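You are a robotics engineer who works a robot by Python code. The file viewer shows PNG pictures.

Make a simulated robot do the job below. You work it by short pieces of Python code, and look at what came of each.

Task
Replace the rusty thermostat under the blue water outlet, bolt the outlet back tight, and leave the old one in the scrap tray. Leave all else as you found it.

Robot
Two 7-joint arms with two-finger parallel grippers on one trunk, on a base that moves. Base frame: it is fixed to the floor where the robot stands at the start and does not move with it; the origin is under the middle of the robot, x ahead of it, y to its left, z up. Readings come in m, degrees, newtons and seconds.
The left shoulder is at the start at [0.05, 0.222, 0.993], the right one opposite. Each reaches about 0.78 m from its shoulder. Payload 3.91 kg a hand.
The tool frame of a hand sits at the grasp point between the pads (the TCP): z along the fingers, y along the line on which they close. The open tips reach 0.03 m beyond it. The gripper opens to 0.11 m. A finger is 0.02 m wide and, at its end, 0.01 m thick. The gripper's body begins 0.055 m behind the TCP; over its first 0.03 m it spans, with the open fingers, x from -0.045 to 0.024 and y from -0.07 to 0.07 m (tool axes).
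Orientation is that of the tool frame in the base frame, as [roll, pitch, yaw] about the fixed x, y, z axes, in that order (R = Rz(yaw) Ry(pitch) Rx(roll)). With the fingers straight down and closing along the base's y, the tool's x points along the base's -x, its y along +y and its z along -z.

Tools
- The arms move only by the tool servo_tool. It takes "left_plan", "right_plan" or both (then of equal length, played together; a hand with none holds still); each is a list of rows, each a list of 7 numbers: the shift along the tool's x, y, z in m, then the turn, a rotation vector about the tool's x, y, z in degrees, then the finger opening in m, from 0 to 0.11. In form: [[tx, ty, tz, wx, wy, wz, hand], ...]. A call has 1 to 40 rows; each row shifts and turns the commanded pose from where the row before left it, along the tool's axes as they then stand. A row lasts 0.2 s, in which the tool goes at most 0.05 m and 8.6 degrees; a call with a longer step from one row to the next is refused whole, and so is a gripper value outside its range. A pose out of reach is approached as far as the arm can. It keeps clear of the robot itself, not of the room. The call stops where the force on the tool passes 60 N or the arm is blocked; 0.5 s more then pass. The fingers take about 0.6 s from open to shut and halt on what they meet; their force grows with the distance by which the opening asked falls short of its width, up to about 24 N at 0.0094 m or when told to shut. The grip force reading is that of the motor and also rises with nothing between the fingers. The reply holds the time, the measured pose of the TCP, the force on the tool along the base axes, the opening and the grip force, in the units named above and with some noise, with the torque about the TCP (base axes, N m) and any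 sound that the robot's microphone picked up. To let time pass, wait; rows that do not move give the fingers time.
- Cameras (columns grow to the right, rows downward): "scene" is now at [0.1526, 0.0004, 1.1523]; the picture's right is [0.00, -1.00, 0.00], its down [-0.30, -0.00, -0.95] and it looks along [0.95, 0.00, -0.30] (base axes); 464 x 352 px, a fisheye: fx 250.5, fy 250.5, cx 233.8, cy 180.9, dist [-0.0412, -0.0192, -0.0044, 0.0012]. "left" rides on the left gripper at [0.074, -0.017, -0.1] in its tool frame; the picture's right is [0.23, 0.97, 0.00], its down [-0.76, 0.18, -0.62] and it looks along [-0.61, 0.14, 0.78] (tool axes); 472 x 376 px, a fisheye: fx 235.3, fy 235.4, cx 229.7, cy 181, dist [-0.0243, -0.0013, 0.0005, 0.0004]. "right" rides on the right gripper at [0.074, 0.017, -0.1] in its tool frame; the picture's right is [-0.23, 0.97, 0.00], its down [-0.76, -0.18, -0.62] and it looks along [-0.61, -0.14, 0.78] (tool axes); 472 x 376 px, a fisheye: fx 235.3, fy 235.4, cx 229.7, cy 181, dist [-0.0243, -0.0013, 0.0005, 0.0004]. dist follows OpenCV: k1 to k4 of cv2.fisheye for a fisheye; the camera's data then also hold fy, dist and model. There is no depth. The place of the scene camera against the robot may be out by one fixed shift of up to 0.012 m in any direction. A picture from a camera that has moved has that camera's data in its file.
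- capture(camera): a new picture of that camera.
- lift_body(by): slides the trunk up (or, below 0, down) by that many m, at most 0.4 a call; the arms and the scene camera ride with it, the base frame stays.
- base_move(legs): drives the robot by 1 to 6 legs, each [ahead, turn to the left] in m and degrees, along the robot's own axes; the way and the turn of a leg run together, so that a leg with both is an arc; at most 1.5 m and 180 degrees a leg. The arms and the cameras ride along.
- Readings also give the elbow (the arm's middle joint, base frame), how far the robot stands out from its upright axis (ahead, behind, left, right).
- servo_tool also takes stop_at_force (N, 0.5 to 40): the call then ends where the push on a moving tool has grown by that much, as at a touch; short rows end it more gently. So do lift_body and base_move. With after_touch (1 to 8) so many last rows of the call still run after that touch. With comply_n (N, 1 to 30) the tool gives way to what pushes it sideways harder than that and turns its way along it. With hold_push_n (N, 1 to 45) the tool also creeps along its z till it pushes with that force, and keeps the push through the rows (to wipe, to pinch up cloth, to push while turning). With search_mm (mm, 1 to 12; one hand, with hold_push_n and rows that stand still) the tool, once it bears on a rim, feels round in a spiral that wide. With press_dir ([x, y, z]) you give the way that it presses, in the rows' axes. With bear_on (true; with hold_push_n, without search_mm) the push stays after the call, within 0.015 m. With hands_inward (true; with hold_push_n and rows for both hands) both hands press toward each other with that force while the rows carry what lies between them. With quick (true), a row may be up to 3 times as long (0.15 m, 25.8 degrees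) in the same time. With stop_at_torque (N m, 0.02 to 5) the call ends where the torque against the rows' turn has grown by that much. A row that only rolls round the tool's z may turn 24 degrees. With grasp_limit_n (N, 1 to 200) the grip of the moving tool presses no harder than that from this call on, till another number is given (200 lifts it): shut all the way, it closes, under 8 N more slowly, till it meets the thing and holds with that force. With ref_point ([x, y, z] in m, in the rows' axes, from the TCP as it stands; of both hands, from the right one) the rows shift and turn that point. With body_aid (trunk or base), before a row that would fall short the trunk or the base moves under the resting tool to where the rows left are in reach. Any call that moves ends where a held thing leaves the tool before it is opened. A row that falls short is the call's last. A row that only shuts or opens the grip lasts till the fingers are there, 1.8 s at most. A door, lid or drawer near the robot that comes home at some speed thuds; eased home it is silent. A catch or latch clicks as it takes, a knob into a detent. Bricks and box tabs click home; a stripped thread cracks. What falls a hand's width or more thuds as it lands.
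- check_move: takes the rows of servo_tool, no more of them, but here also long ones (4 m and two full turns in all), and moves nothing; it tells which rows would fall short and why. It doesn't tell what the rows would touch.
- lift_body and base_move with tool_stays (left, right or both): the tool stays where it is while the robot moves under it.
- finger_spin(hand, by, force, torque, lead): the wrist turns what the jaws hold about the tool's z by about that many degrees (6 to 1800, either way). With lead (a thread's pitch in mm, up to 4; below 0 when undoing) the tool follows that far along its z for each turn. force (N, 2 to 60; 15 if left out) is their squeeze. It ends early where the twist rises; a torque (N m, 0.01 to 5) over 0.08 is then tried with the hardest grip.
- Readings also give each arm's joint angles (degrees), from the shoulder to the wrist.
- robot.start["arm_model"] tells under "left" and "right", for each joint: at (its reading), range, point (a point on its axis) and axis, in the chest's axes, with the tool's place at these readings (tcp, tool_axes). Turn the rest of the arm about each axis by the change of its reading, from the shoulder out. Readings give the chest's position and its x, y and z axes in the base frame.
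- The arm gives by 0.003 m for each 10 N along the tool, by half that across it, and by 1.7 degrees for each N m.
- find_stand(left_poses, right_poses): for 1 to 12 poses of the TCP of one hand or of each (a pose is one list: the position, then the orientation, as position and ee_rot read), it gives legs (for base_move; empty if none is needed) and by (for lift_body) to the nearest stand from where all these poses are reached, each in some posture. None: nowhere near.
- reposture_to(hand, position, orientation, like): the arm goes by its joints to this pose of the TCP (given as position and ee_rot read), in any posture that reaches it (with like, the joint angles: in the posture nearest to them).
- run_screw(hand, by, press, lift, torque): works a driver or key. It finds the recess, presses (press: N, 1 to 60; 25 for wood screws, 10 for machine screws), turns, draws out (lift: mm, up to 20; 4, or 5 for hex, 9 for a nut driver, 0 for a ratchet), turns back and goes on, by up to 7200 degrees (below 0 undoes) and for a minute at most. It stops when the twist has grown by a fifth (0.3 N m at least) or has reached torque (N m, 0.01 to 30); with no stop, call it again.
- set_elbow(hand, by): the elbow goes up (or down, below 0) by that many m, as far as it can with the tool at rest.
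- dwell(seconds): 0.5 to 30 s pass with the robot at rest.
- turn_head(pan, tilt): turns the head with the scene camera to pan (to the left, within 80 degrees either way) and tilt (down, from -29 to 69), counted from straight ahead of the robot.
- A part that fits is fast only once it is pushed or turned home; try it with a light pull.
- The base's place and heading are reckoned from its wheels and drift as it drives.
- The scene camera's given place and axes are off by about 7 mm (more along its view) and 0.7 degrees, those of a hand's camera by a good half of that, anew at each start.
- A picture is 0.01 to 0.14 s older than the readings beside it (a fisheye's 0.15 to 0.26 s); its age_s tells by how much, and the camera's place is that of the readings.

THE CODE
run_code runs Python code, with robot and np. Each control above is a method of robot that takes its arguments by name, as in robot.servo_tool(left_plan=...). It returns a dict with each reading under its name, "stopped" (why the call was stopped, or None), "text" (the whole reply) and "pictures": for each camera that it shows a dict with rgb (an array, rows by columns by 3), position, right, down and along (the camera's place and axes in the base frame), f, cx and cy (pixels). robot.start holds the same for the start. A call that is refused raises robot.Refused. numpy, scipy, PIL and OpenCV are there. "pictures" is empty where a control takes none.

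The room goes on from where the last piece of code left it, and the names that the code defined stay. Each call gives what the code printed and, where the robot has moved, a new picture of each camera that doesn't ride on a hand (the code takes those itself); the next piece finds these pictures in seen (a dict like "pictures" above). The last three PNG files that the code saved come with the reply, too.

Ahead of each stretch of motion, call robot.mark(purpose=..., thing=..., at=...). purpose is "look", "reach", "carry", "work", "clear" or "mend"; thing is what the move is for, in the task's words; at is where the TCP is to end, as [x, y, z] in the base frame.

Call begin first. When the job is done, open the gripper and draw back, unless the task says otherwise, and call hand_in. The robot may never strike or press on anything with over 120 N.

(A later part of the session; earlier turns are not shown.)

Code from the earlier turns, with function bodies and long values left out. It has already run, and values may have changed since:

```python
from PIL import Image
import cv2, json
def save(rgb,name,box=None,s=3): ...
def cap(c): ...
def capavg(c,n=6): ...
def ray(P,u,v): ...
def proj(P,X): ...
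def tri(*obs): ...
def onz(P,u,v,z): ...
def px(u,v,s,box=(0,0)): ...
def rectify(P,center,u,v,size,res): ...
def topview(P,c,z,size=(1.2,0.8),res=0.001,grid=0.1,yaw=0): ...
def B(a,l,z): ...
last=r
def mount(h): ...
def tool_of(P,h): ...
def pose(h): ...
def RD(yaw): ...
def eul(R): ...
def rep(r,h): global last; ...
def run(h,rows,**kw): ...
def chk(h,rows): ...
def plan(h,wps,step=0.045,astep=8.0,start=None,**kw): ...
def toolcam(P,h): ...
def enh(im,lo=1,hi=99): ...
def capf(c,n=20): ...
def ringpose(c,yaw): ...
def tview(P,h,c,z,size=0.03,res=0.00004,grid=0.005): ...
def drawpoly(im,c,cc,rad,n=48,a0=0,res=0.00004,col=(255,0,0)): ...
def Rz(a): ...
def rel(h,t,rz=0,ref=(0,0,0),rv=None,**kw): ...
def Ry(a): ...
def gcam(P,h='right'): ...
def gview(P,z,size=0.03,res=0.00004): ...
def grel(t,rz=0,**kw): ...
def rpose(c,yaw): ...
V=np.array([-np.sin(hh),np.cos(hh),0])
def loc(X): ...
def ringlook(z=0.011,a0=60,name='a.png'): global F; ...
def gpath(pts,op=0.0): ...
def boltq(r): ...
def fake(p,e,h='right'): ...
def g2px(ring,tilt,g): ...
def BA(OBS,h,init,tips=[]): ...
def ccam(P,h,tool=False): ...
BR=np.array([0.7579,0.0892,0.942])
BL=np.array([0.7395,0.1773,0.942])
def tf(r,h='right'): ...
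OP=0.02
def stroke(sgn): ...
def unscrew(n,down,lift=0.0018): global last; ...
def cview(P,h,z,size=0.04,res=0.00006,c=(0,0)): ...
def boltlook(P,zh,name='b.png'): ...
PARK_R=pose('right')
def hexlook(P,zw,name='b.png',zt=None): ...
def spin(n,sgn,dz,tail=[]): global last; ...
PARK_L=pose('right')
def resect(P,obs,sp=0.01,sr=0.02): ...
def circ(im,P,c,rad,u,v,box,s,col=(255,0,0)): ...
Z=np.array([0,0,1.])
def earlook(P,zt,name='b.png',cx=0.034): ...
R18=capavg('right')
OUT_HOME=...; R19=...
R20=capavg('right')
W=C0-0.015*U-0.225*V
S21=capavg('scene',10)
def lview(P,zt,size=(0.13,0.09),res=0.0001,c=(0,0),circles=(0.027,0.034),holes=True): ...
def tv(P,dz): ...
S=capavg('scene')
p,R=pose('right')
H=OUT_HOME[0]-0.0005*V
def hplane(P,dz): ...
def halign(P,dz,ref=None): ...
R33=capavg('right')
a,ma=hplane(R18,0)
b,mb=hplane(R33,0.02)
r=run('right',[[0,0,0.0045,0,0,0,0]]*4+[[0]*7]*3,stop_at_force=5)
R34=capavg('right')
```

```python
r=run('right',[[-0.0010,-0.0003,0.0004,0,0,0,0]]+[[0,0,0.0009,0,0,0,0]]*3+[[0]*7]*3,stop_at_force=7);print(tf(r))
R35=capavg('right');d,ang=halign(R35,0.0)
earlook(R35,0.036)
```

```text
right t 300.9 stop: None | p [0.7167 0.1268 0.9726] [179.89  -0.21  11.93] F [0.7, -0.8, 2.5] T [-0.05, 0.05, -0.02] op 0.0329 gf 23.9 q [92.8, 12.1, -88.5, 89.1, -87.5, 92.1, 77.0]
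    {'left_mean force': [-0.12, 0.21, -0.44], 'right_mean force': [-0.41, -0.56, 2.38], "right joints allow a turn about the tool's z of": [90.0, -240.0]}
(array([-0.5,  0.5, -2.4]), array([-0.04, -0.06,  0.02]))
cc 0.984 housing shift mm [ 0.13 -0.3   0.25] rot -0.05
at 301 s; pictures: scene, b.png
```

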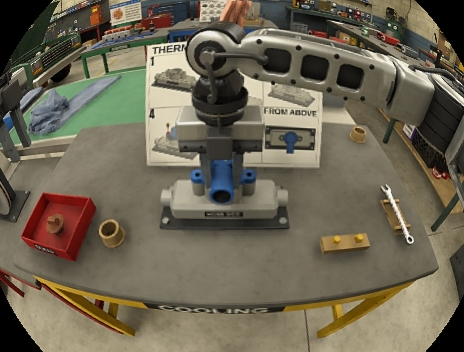

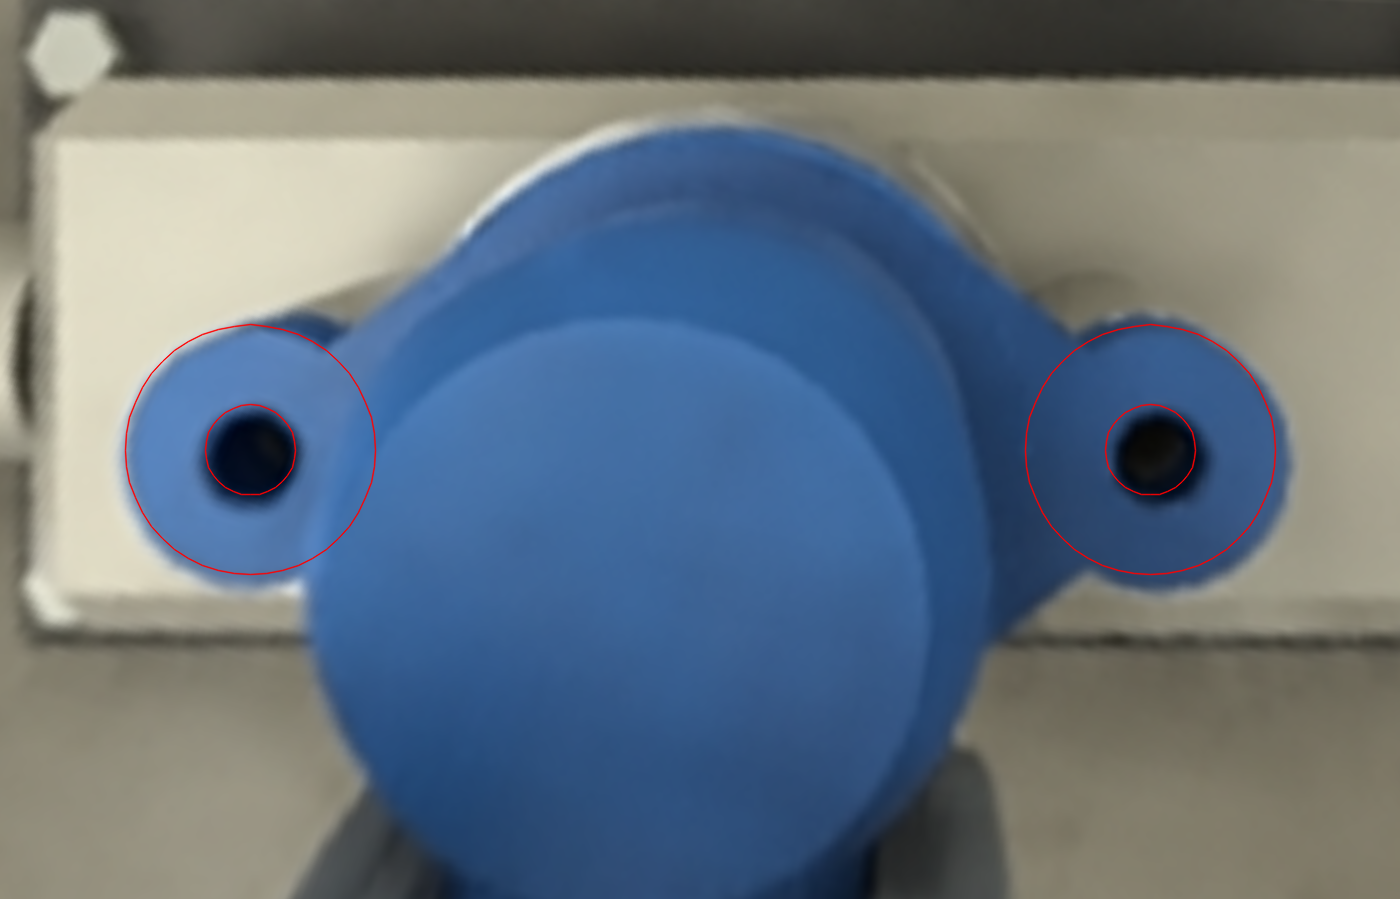

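```python
robot.mark(purpose='clear',thing='blue water outlet on the housing',at=list(OUT_HOME[0]+0.05*Z))
r=run('right',[[0,0,-0.0005,0,0,0,0],[0,0,0,0,0,0,0.046]])
R36=capavg('right');halign(R36,0);earlook(R36,0.036,'a.png')
robot.mark(purpose='reach',thing='left bolt in the block',at=list(PARK_L[0]))
p,R=pose('right');H=np.array([0.6932,-0.0872,0.8923])
r=run('right',plan('right',[(p+0.06*Z,11.9),(H+[0,0.03,0.11],64),(H+0.05*Z,72),(H+0.016*Z,72)],step=0.035,blend=0.02,hold=3,op=0.022,opfrac=(0.4,0.8)));print(r['right_position'])
def hexlook(P,zt,name='b.png'):
    O=[0,0];a=cview(P,'right',zt,0.04,0.00005);a=(255*(a/255)**0.8).astype(np.uint8);drawpoly(a,O,[-0.0031,-0.0004],0.0074,6,0,0.00005);Image.fromarray(a).save(name)
hexlook(capavg('right'),0.024+r['right_position'][2]-0.8922)
```

```text
right t 301.6 stop: None | p [0.7154 0.1274 0.9714] [-1.7998e+02 -1.5000e-01  1.1880e+01] F [0.0, 0.1, -0.2] T [0.0, 0.01, 0.04] op 0.046 gf 0.1 q [92.7, 12.2, -88.6, 89.1, -87.6, 92.0, 77.0]
    {"right joints allow a turn about the tool's z of": [90.0, -240.0]}
cc 0.984 housing shift mm [ 0.17 -0.34 -0.77] rot -0.04
right t 304.9 stop: None | p [ 0.6942 -0.0901  0.9091] [-1.7995e+02  4.0000e-02  7.2100e+01] F [0.0, -0.4, 0.4] T [-0.01, -0.05, 0.0] op 0.0221 gf 0.1 q [81.4, 54.9, -88.2, 122.3, -96.9, 88.3, 7.2]
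    {'left_mean force': [0.18, -0.08, 0.36], 'right_mean force': [0.06, -0.03, -0.45], "right joints allow a turn about the tool's z of": [160.0, -180.0]}
[0.6952, -0.0891, 0.9092]
at 305 s; pictures: scene, a.png, b.png
```

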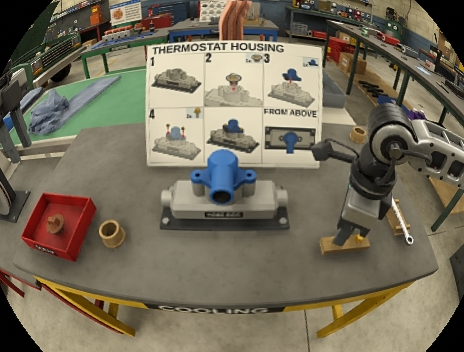

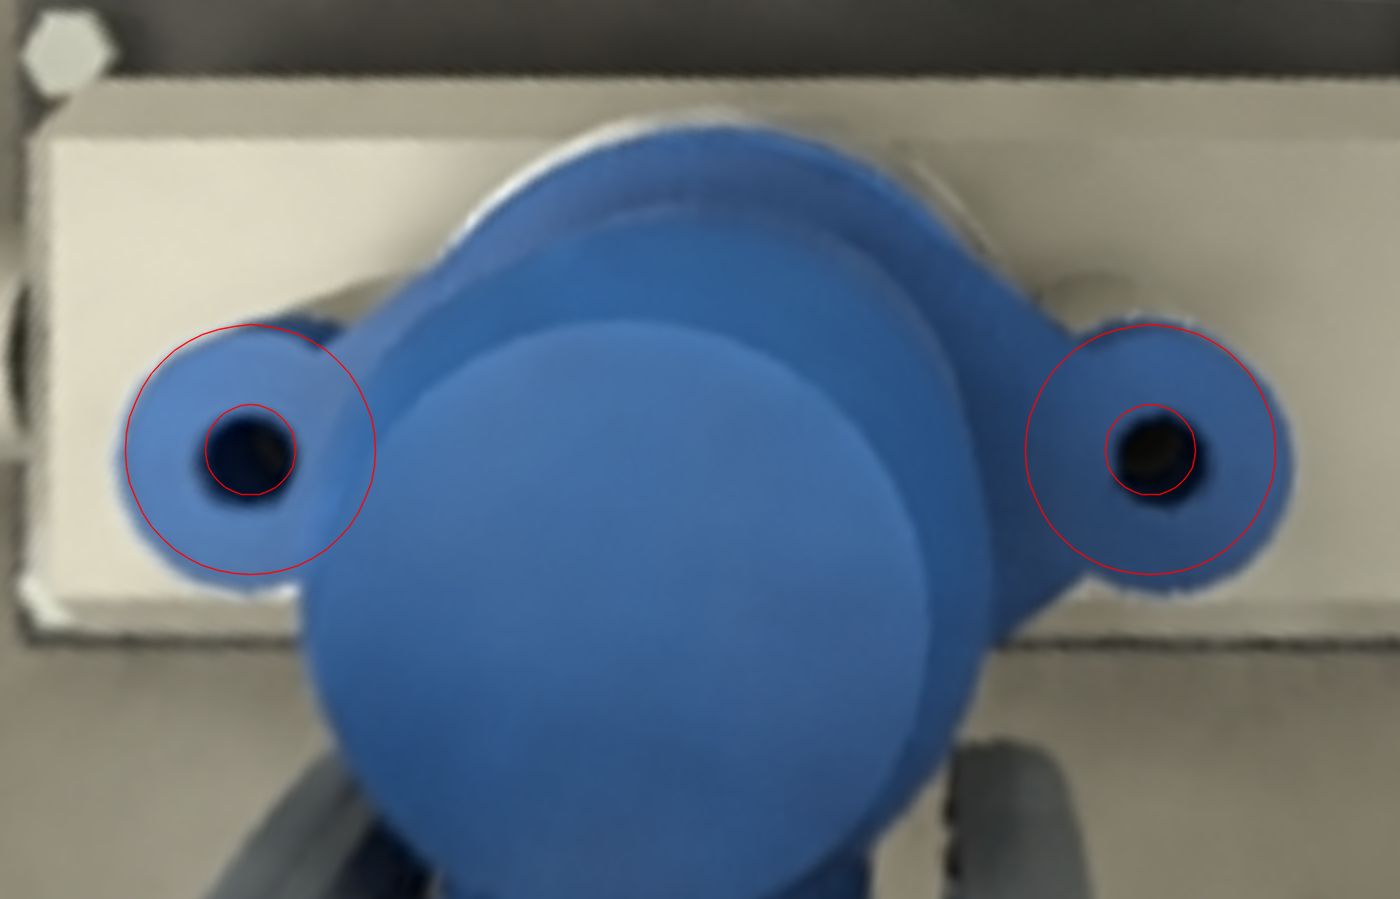

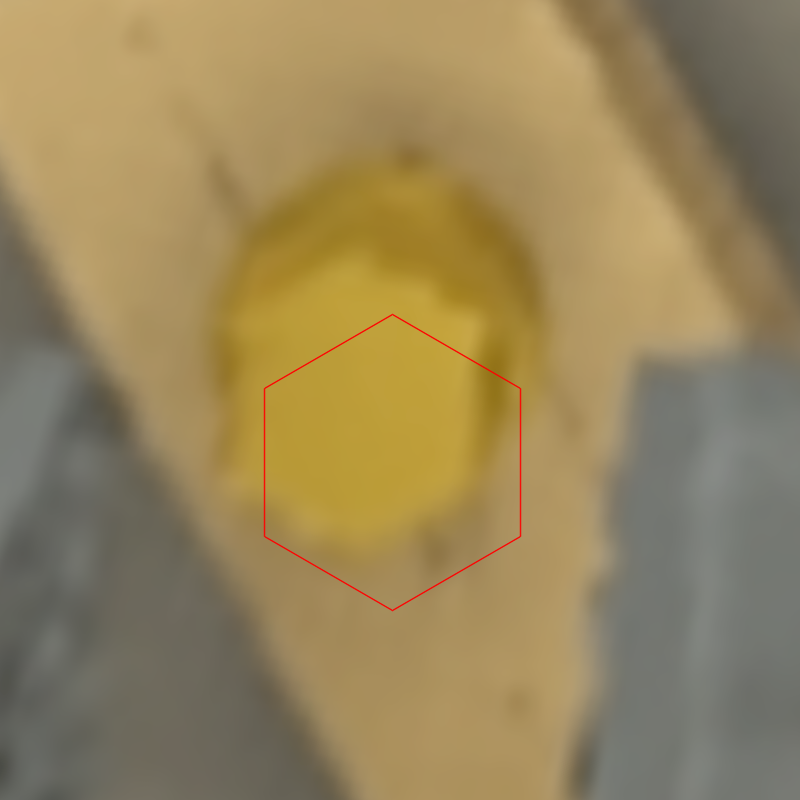

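```python
r=run('right',[[0.0020,-0.0013,0.003,0,0,0,0.022],[0.0008,-0.0006,0.006,0,0,0,0.022],[0,0,0.005,0,0,0,0.022],[0,0,0.003,0,0,0,0.022],[0,0,0,0,0,0,0.022]]+[[0]*7]*2);print(tf(r),r['right_position'])
hexlook(capavg('right'),0.024,'a.png')
if 0.011<r['right_opening']<0.0128:
    robot.mark(purpose='carry',thing='left bolt into the outlet',at=[BL[0],BL[1],0.971])
    r=run('right',[[0,0,-0.002,0,0,0,0]]+[[0,0,-0.005,0,0,0,0]]*4,stop_at_force=5)
    p,R=pose('right');H=np.array([0.7398,0.1772,0.0])
    r=run('right',plan('right',[(p+0.05*Z,74),([0.705,0.03,1.045],105),(H+1.055*Z,130),(H+0.988*Z,132)],step=0.03,blend=0.02,hold=3));print(r['right_position'])
    R37=capavg('right');boltlook(R37,0.932)
```

```text
right t 306.7 stop: None | p [ 0.6929 -0.0854  0.8935] [1.7992e+02 1.3000e-01 7.1980e+01] F [1.1, -1.6, 0.6] T [-0.08, -0.07, 0.02] op 0.0123 gf 23.9 q [79.6, 53.8, -89.3, 121.9, -99.4, 86.9, 8.2]
    {'left_mean force': [0.06, 0.18, -0.13], 'right_mean force': [0.79, -1.28, 0.22], "right joints allow a turn about the tool's z of": [160.0, -180.0]}
(array([-1. ,  1.1, -0.2]), array([-0.09, -0.05, -0.02])) [0.6939, -0.0844, 0.8925]
right t 308.2 stop: None | p [ 0.6937 -0.0849  0.9138] [-1.7995e+02  9.0000e-02  7.2080e+01] F [0.7, -0.1, 0.1] T [-0.02, -0.02, 0.01] op 0.0122 gf 23.8 q [81.7, 54.1, -87.4, 122.4, -96.3, 89.2, 8.1]
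    {"right joints allow a turn about the tool's z of": [160.0, -180.0]}
right t 311.9 stop: None | p [0.739  0.1768 0.9905] [179.98  -0.   132.2 ] F [-0.4, 0.0, -0.7] T [0.04, -0.02, -0.03] op 0.0122 gf 24.3 q [94.2, 0.9, -87.5, 71.0, -86.8, 93.8, -49.9]
    {'left_mean force': [-0.12, 0.09, 0.1], 'right_mean force': [0.23, 0.23, -0.26], "right joints allow a turn about the tool's z of": [220.0, -120.0]}
[0.7394, 0.1794, 0.9899]
at 312 s; pictures: scene, a.png, b.png
```

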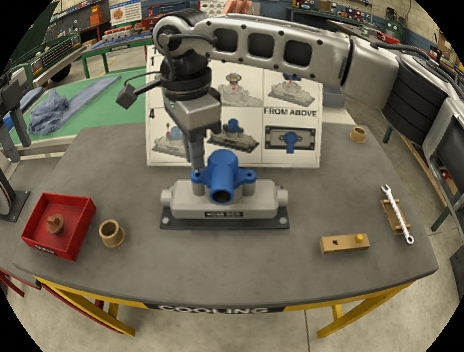

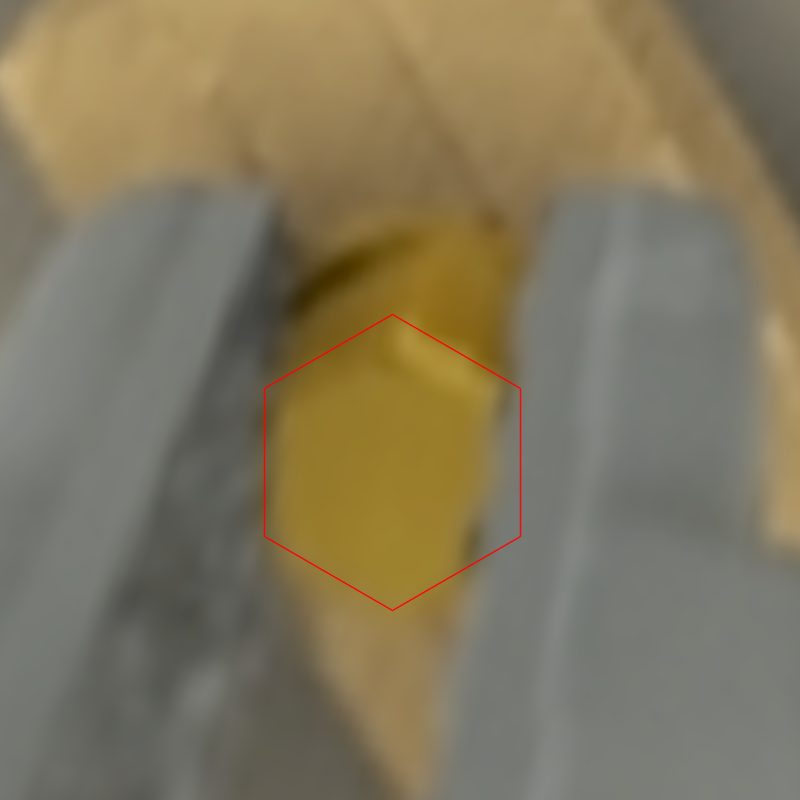

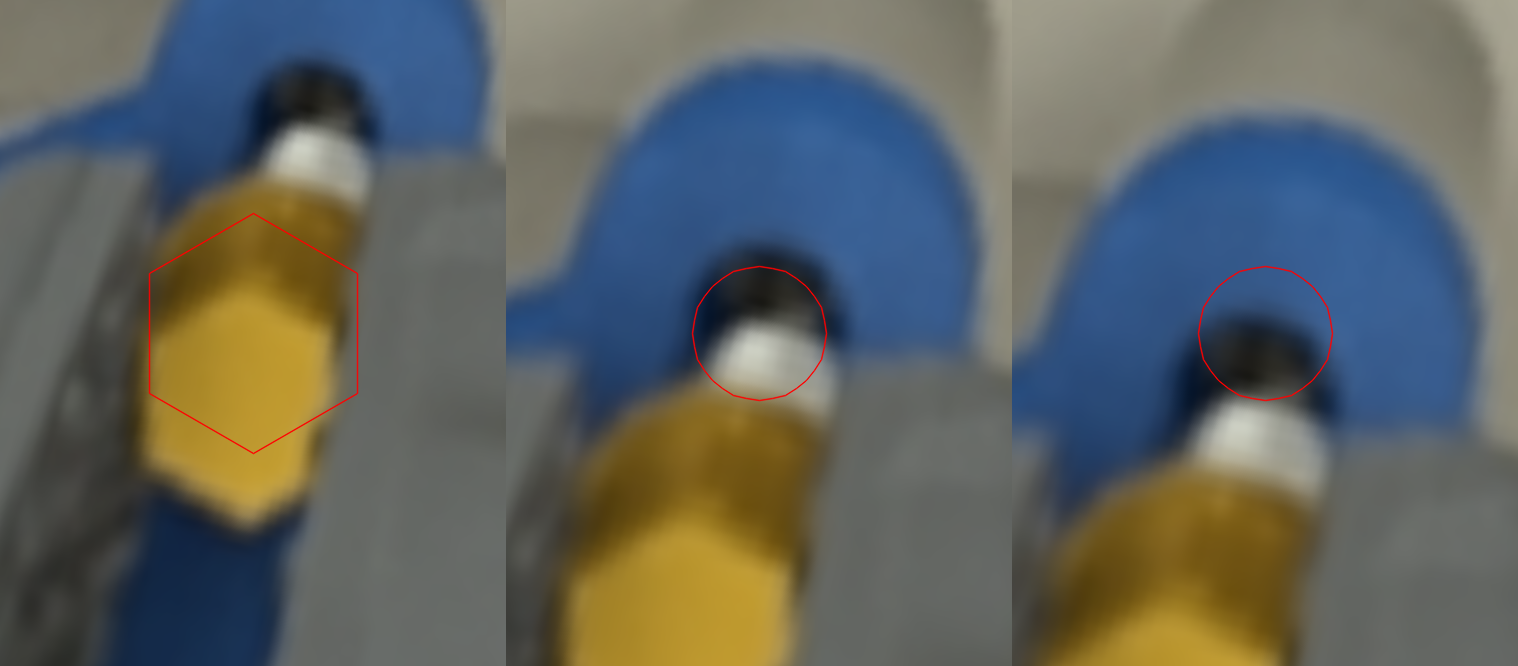

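```python
r=run('right',[[-0.0003,-0.0010,0.002,0,0,0,0]]+[[0,0,0.002,0,0,0,0]]*2+[[0]*7]*2);print(r['right_position'])
R38=capavg('right');boltlook(R38,0.932)
```

```text
right t 313.0 stop: None | p [0.7396 0.1762 0.982 ] [-179.99    0.    132.06] F [0.7, 1.2, -0.8] T [-0.02, 0.0, -0.01] op 0.0122 gf 24.0 q [93.6, 1.3, -87.9, 71.6, -87.3, 93.2, -49.8]
    {'left_mean force': [0.05, 0.19, 0.27], 'right_mean force': [-0.15, -0.26, -0.11], "right joints allow a turn about the tool's z of": [220.0, -120.0]}
[0.7392, 0.1793, 0.9828]
at 313 s; pictures: scene, b.png
```

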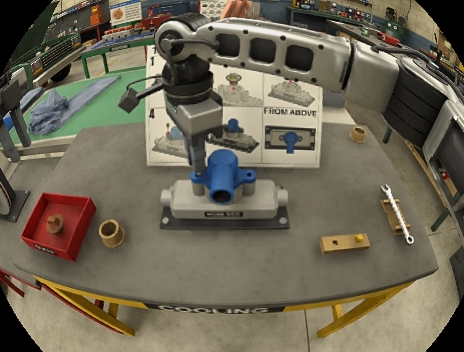

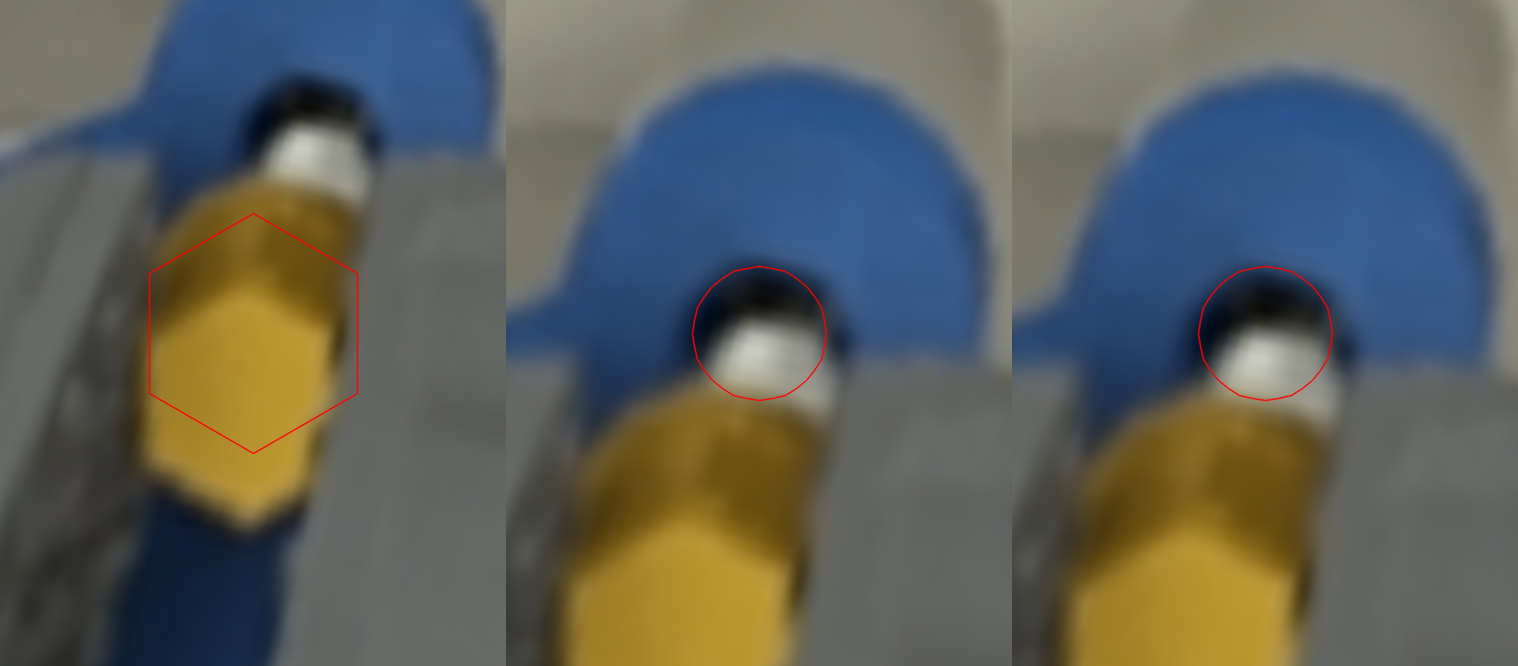

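```python
r=run('right',[[0.0018,-0.0002,0,0,0,0,0]]+[[0,0,0.001,0,0,0,0]]*4+[[0,0,0.002,0,0,0,0]]*2+[[0,0,0.001,0,0,0,0]]*6+[[0]*7]*2,stop_at_force=3);print(tf(r),r['right_position'])
R39=capavg('right');boltlook(R39,0.932)
```

```text
right t 316.0 stop: stopped in row 12 (right hand): the force on the tool changed by as much as was asked; the commanded pose now lies on the row's line, as far along as the tool got | p [0.7394 0.1768 0.9703] [-1.8000e+02 -6.0000e-02  1.3209e+02] F [-0.5, 0.2, -0.1] T [0.0, 0.0, -0.04] op 0.0122 gf 23.8 q [92.5, 1.2, -88.7, 71.7, -88.0, 92.1, -49.6]
    {"right joints allow a turn about the tool's z of": [220.0, -120.0], 'stopped in row 12 (right hand)': "the force on the tool changed by as much as was asked; the commanded pose now lies on the row's line, as far along as the tool got"}
(array([ 0.5, -0.2,  0.1]), array([-0.  ,  0.  ,  0.04])) [0.7393, 0.1801, 0.9705]
at 316 s; pictures: scene, b.png
```

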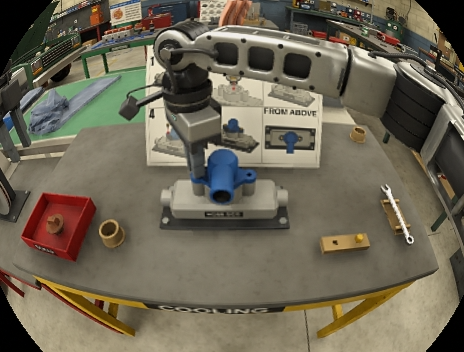

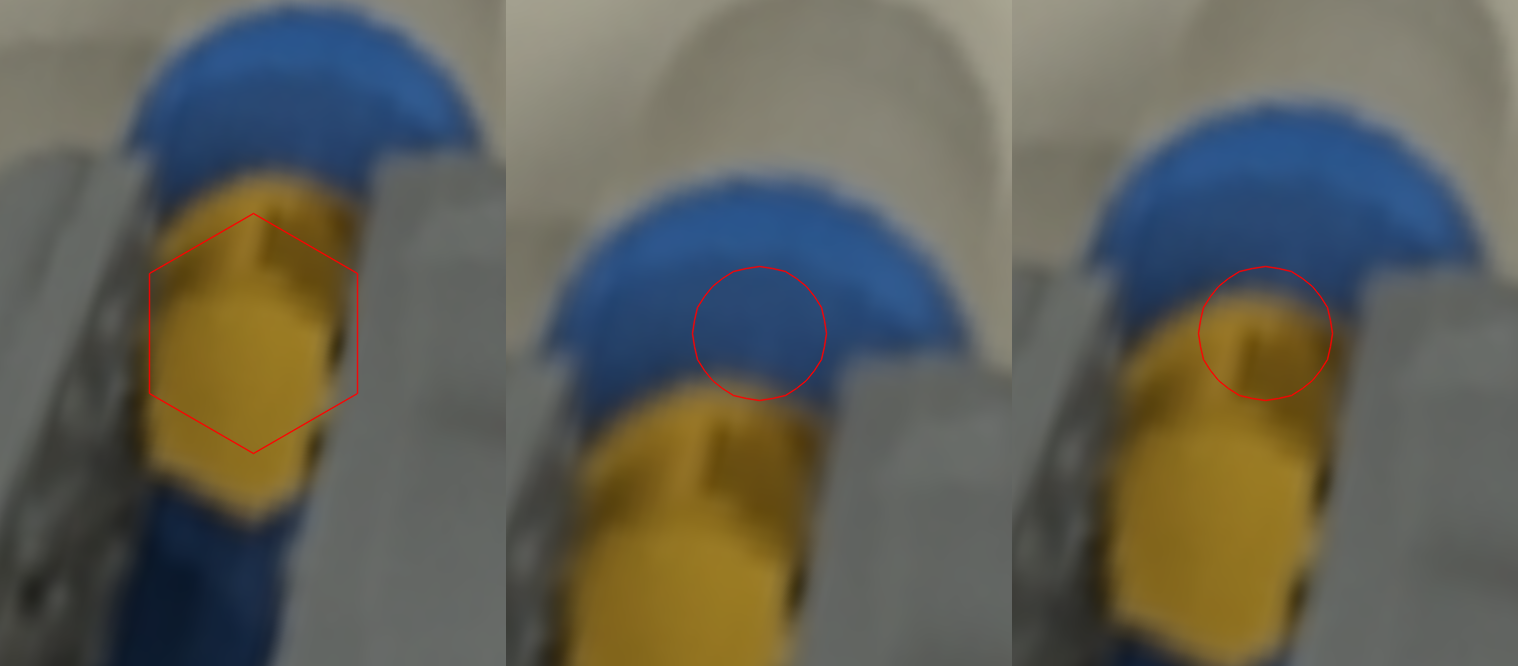

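```python
robot.mark(purpose='work',thing='screw in the left bolt of the outlet',at=[BL[0],BL[1],0.966])
r=run('right',[[0,0,0.001,0,0,0,0]]+rel('right',[0,0,0.0002],60,(-0.0008,0,0),astep=8.5,ease=False,hold=2));print(tf(r),r['right_position'])
rows=[[0,0,0,0,0,0,OP],[-0.0008,0,-0.001,0,0,0,OP]]+[[0,0,0,0,0,-20,OP]]*3+[[0]*7,[0,0,0.001,0,0,0,0]]+[[0,0,0,0,0,20,0]]*3
rows+=stroke(1)+stroke(1)+[[0,0,-0.0016,0,0,0,0]]+[[0]*7]*3
r=run('right',rows);print(tf(r),r['right_position'])
hexlook(capavg('right'),0.024,'a.png')
S=capavg('scene');save(S['rgb'],'b.png',(160,130,270,210),s=9)
```

```text
right t 318.4 stop: None | p [0.7383 0.1775 0.9692] [-179.91   -0.29   71.91] F [2.5, 2.8, 1.1] T [0.04, -0.02, 0.0] op 0.0122 gf 23.7 q [92.9, 1.3, -89.2, 71.8, -87.6, 91.4, 10.4]
    {'left_mean force': [0.04, 0.04, 0.02], 'right_mean force': [2.38, 2.98, 2.5], "right joints allow a turn about the tool's z of": [160.0, -180.0]}
(array([ 3.6,  1.3, -2.5]), array([-0.01,  0.04, -0.  ])) [0.7402, 0.1794, 0.9713]
right t 327.1 stop: None | p [0.739  0.1766 0.9711] [ 1.7998e+02 -1.6000e-01  7.2160e+01] F [2.5, 0.7, -4.0] T [0.05, -0.06, 0.01] op 0.0122 gf 24.0 q [92.8, 1.4, -89.3, 72.0, -87.6, 91.5, 10.4]
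    {'left_mean force': [-0.07, -0.11, -0.36], 'right_mean force': [2.95, 1.13, -3.13], "right joints allow a turn about the tool's z of": [160.0, -180.0]}
(array([2. , 2.5, 3.1]), array([-0.04,  0.07, -0.01])) [0.7406, 0.179, 0.9706]
at 327 s; pictures: scene, a.png, b.png
```

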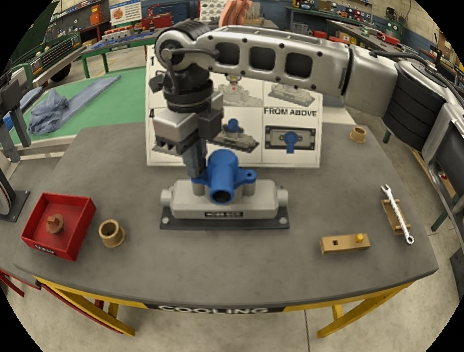

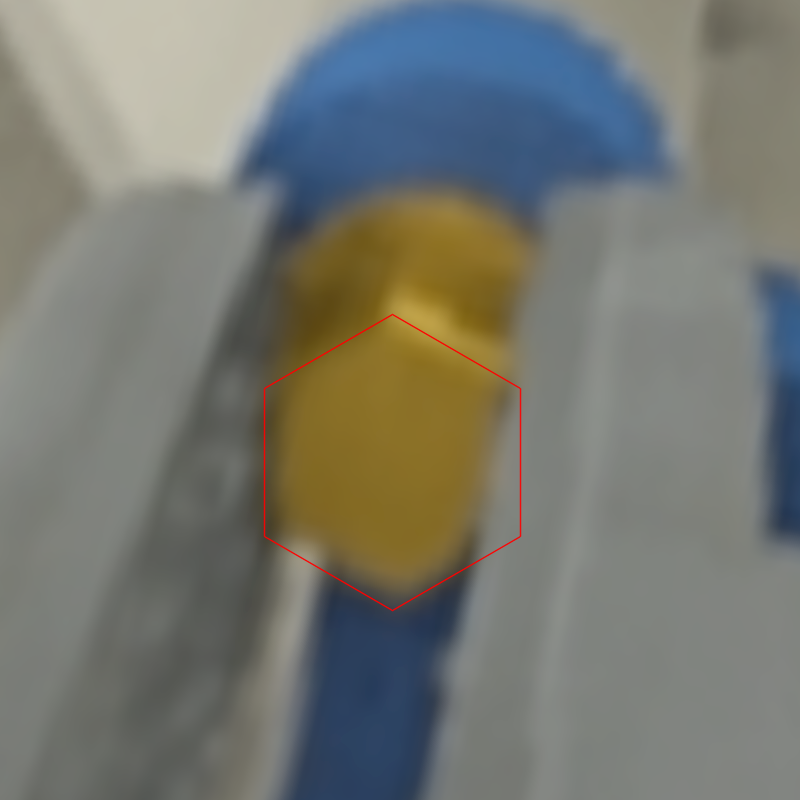

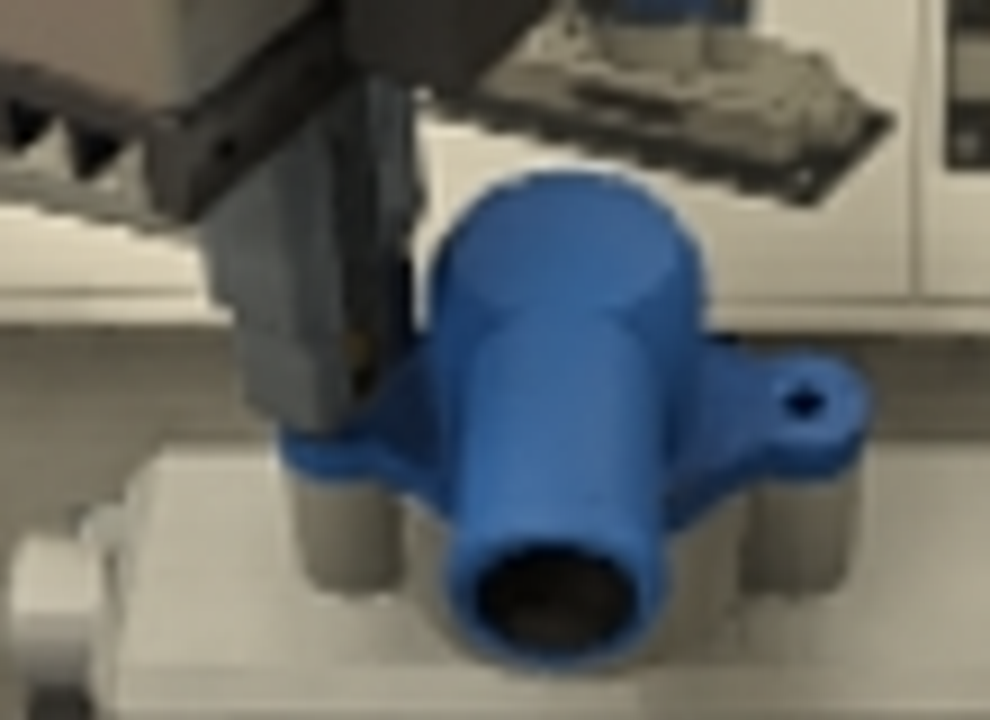

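```python
def spin(n,sgn,d,tail=[],at=None,**kw):
    rows=[];d=[0,0,d] if np.isscalar(d) else list(d)
    for i in range(n):
        s=stroke(sgn)
        if i==(n//2 if at is None else at) and any(d): s.insert(1,d+[0,0,0,OP])
        rows+=s
    r=robot.servo_tool(right_plan=rows+tail,**kw);global last;last=r
    print(r['clock'],r['stopped'],r.get('heard'),'tool F,T',tf(r),r['right_position'],r['right_ee_rot'],r['right_opening']);return r
ims=[]
for i in range(4):
    r=spin(4,1,[0.0006,0.0004,0.0016] if i==0 else 0.00083,at=0 if i==0 else None)
    hexlook(capavg('right'),0.024,'a.png');ims.append(np.array(Image.open('a.png'))[::2,::2][:,30:-30])
    if r['stopped'] or not 0.011<r['right_opening']<0.0128 or abs(r['right_wrist_torque'][2])>0.1: break
Image.fromarray(np.hstack(ims)).save('a.png')
S=capavg('scene');save(S['rgb'],'b.png',(160,130,270,210),s=9)
```

```text
338.2 None None tool F,T (array([ 0.7,  0.2, -0.4]), array([-0.02,  0.01, -0.04])) [0.7406, 0.1788, 0.9704] [-179.9, -0.1, 71.8] 0.0122
348.6 None None tool F,T (array([ 1.1,  1.4, -3.4]), array([-0.12,  0.05, -0.05])) [0.7406, 0.1789, 0.9704] [-179.9, -0.2, 71.6] 0.0122
358.9 None None tool F,T (array([ 0.4, -0.9,  0.1]), array([ 0.01,  0.01, -0.04])) [0.7404, 0.1785, 0.9703] [179.9, 0.0, 71.7] 0.0122
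369.2 None None tool F,T (array([ 0.1,  0.3, -0.3]), array([-0.03, -0.01, -0.03])) [0.7408, 0.1782, 0.9682] [179.9, 0.0, 71.8] 0.0122
at 369 s; pictures: scene, a.png, b.png
```

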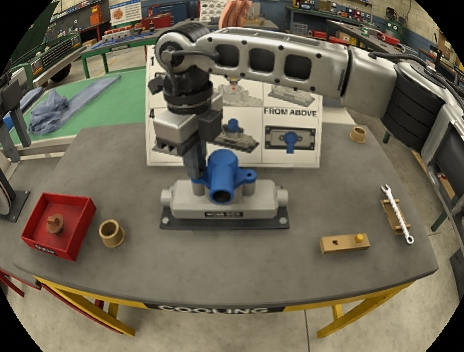

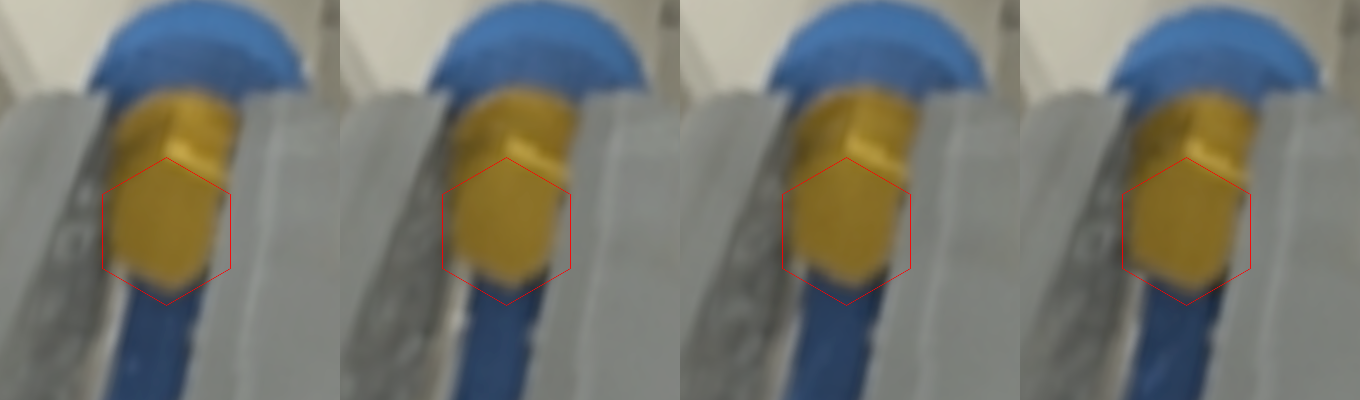

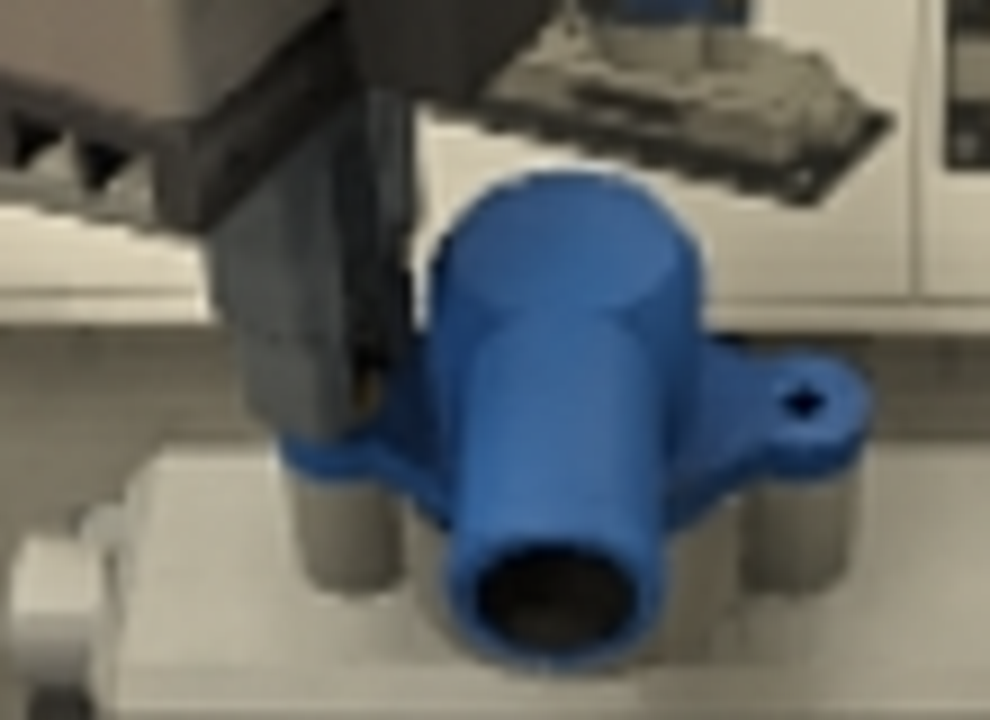

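```python
def snug(dz,n=7):
    for i in range(n):
        rows=[[0,0,0,0,0,0,OP]]+([[0,0,dz,0,0,0,OP]] if i==0 else [])+[[0,0,0,0,0,-20,OP]]*3+[[0]*7]+[[0,0,0,0,0,12,0]]*5
        r=robot.servo_tool(right_plan=rows,stop_at_torque=0.09)
        print(i,r['clock'],r['stopped'],r.get('heard'),'tool F,T',tf(r),r['right_position'],r['right_ee_rot'],r['right_opening'])
        if r['stopped'] or r['right_opening']>0.0127 or abs(r['right_wrist_torque'][2])>0.1: break
    return r
r=snug(0.0015)
hexlook(capavg('right'),0.024,'a.png')
```

```text
0 372.6 None None tool F,T (array([4.2, 0.7, 1.1]), array([-0.06,  0.1 , -0.01])) [0.7388, 0.1787, 0.9661] [-179.9, -0.3, 71.6] 0.0122
1 376.3 None None tool F,T (array([1.8, 1.6, 0.4]), array([0., 0., 0.])) [0.7388, 0.1787, 0.9661] [-179.9, 0.0, 71.7] 0.0122
2 379.5 None None tool F,T (array([-0.9,  0.3, -0.5]), array([ 0.01,  0.03, -0.02])) [0.7387, 0.1787, 0.9661] [180.0, 0.1, 71.9] 0.0122
3 382.9 None None tool F,T (array([-0.3, -0.7,  0.9]), array([-0.  ,  0.03,  0.01])) [0.7388, 0.1785, 0.9663] [-179.9, 0.0, 72.0] 0.0122
4 385.5 stopped in row 7 (right hand): the torque grew by the amount asked; the commanded pose is now the measured one None tool F,T (array([-0.6,  0.6, -0. ]), array([ 0.  , -0.02,  0.06])) [0.7408, 0.1785, 0.9675] [-180.0, -0.2, 128.4] 0.0122
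at 386 s; pictures: scene, a.png
```

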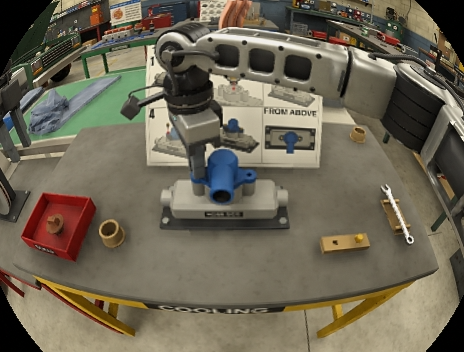

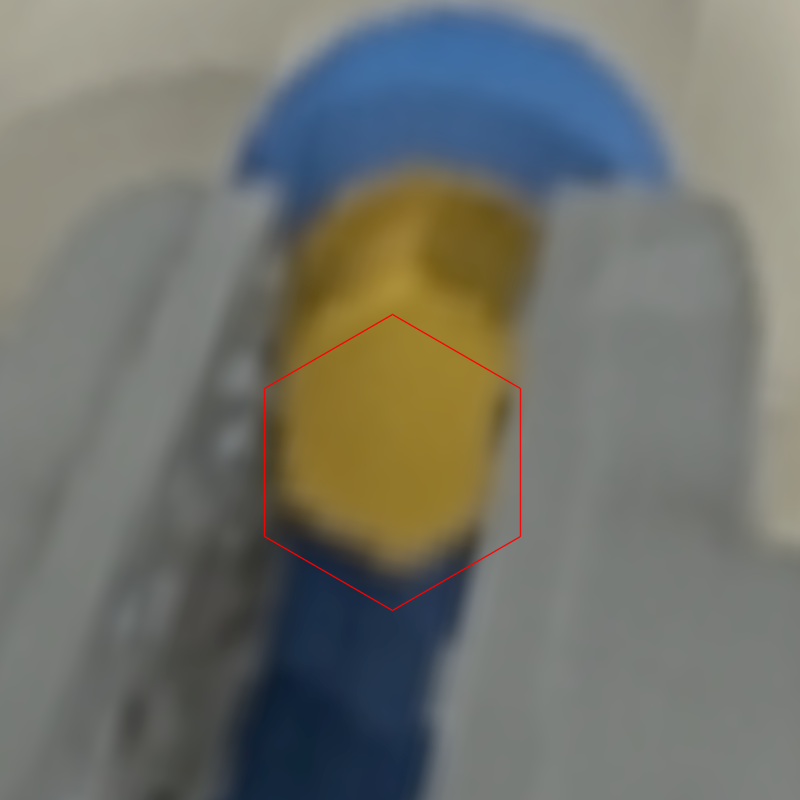

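```python
robot.mark(purpose='clear',thing='left bolt of the outlet',at=[BL[0],BL[1],1.02])
r=run('right',[[0,0,0,0,0,0,0.021]])
robot.mark(purpose='reach',thing='right bolt in the block',at=list(PARK_R[0]))
p,R=pose('right');H=np.array([0.7033,-0.1358,0.8924])
r=run('right',plan('right',[(p+0.07*Z,128.4),([0.715,0.0,1.025],132),(H+0.06*Z,132),(H+0.016*Z,132)],step=0.04,blend=0.02,hold=3,op=0.022));print(r['right_position'])
hexlook(capavg('right'),0.024+r['right_position'][2]-0.8925)
```

```text
right t 386.7 stop: None | p [0.7386 0.1776 0.9676] [-1.7995e+02 -9.0000e-02  1.2909e+02] F [0.6, -0.2, 0.0] T [-0.02, -0.03, 0.03] op 0.021 gf 0.1 q [92.1, 1.3, -88.9, 71.8, -88.3, 91.7, -46.7]
    {'left_mean force': [-0.05, -0.05, -0.05], 'right_mean force': [0.27, -0.06, 0.08], "right joints allow a turn about the tool's z of": [220.0, -120.0]}
right t 390.0 stop: None | p [ 0.7006 -0.1364  0.9069] [ 1.7993e+02 -1.1000e-01  1.3196e+02] F [0.3, 1.0, 1.2] T [0.01, 0.0, 0.0] op 0.021 gf 0.1 q [83.9, 63.8, -90.6, 123.2, -95.6, 86.3, -60.6]
    {'left_mean force': [-0.12, 0.31, -0.13], 'right_mean force': [0.09, -0.36, -0.21], "right joints allow a turn about the tool's z of": [230.0, -110.0]}
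[0.7017, -0.1354, 0.9076]
at 390 s; pictures: scene, b.png
```

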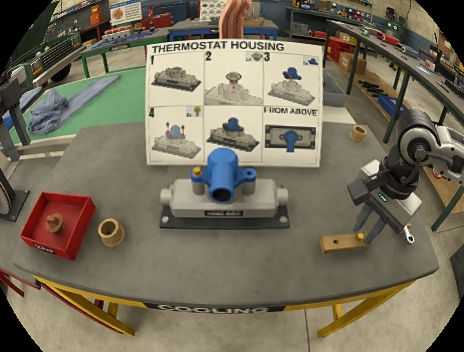

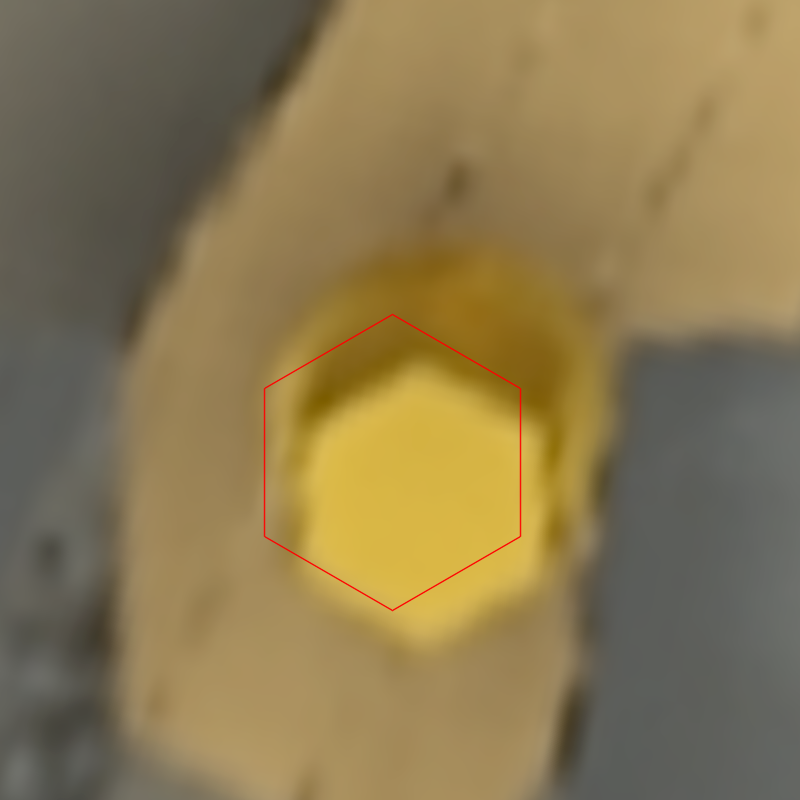

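```python
r=run('right',[[-0.0012,0.0010,0.003,0,0,0,0.021],[-0.0005,0.0004,0.005,0,0,0,0.021],[0,0,0.0045,0,0,0,0.021],[0,0,0.0025,0,0,0,0.021],[0,0,0,0,0,0,0.021]]+[[0]*7]*2);print(tf(r),r['right_position'])
hexlook(capavg('right'),0.024,'a.png')
if 0.011<r['right_opening']<0.0128:
    robot.mark(purpose='carry',thing='right bolt into the outlet',at=[BR[0],BR[1],0.971])
    r=run('right',[[0,0,-0.002,0,0,0,0]]+[[0,0,-0.005,0,0,0,0]]*4,stop_at_force=5)
    p,R=pose('right');H=np.array([0.7578,0.0890,0.0])
    r=run('right',plan('right',[(p+0.05*Z,132),(H+1.025*Z-0.01*V,132),(H+0.986*Z,132)],step=0.03,blend=0.02,hold=3));print(r['right_position'])
    R40=capavg('right');boltlook(R40,0.932)
```

```text
right t 391.9 stop: None | p [ 0.7048 -0.1371  0.8921] [ 1.7999e+02 -9.0000e-02  1.3196e+02] F [0.5, -0.6, 0.6] T [-0.01, 0.01, -0.01] op 0.0116 gf 23.8 q [82.1, 63.4, -91.5, 121.8, -97.5, 84.5, -61.3]
    {'left_mean force': [-0.25, -0.18, 0.01], 'right_mean force': [-0.11, -0.2, 0.52], "right joints allow a turn about the tool's z of": [230.0, -110.0]}
(array([-0.1, -0.2, -0.5]), array([ 0.01, -0.  ,  0.01])) [0.705, -0.1358, 0.8925]
right t 393.3 stop: None | p [ 0.7046 -0.1375  0.9144] [ 1.7991e+02 -1.4000e-01  1.3199e+02] F [-0.1, -0.4, -0.7] T [0.0, 0.0, 0.0] op 0.0116 gf 23.7 q [84.3, 63.8, -89.5, 122.6, -94.5, 87.4, -61.3]
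    {"right joints allow a turn about the tool's z of": [230.0, -110.0]}
right t 396.3 stop: None | p [0.7582 0.0892 0.9854] [ 1.7987e+02 -9.0000e-02  1.3201e+02] F [-0.5, 1.4, -0.9] T [0.01, 0.01, -0.03] op 0.0116 gf 24.6 q [92.7, 17.6, -86.1, 85.8, -87.7, 94.8, -51.7]
    {'left_mean force': [0.12, -0.14, 0.01], 'right_mean force': [-0.19, 0.24, -0.08], "right joints allow a turn about the tool's z of": [220.0, -120.0]}
[0.759, 0.0902, 0.9856]
at 396 s; pictures: scene, a.png, b.png
```

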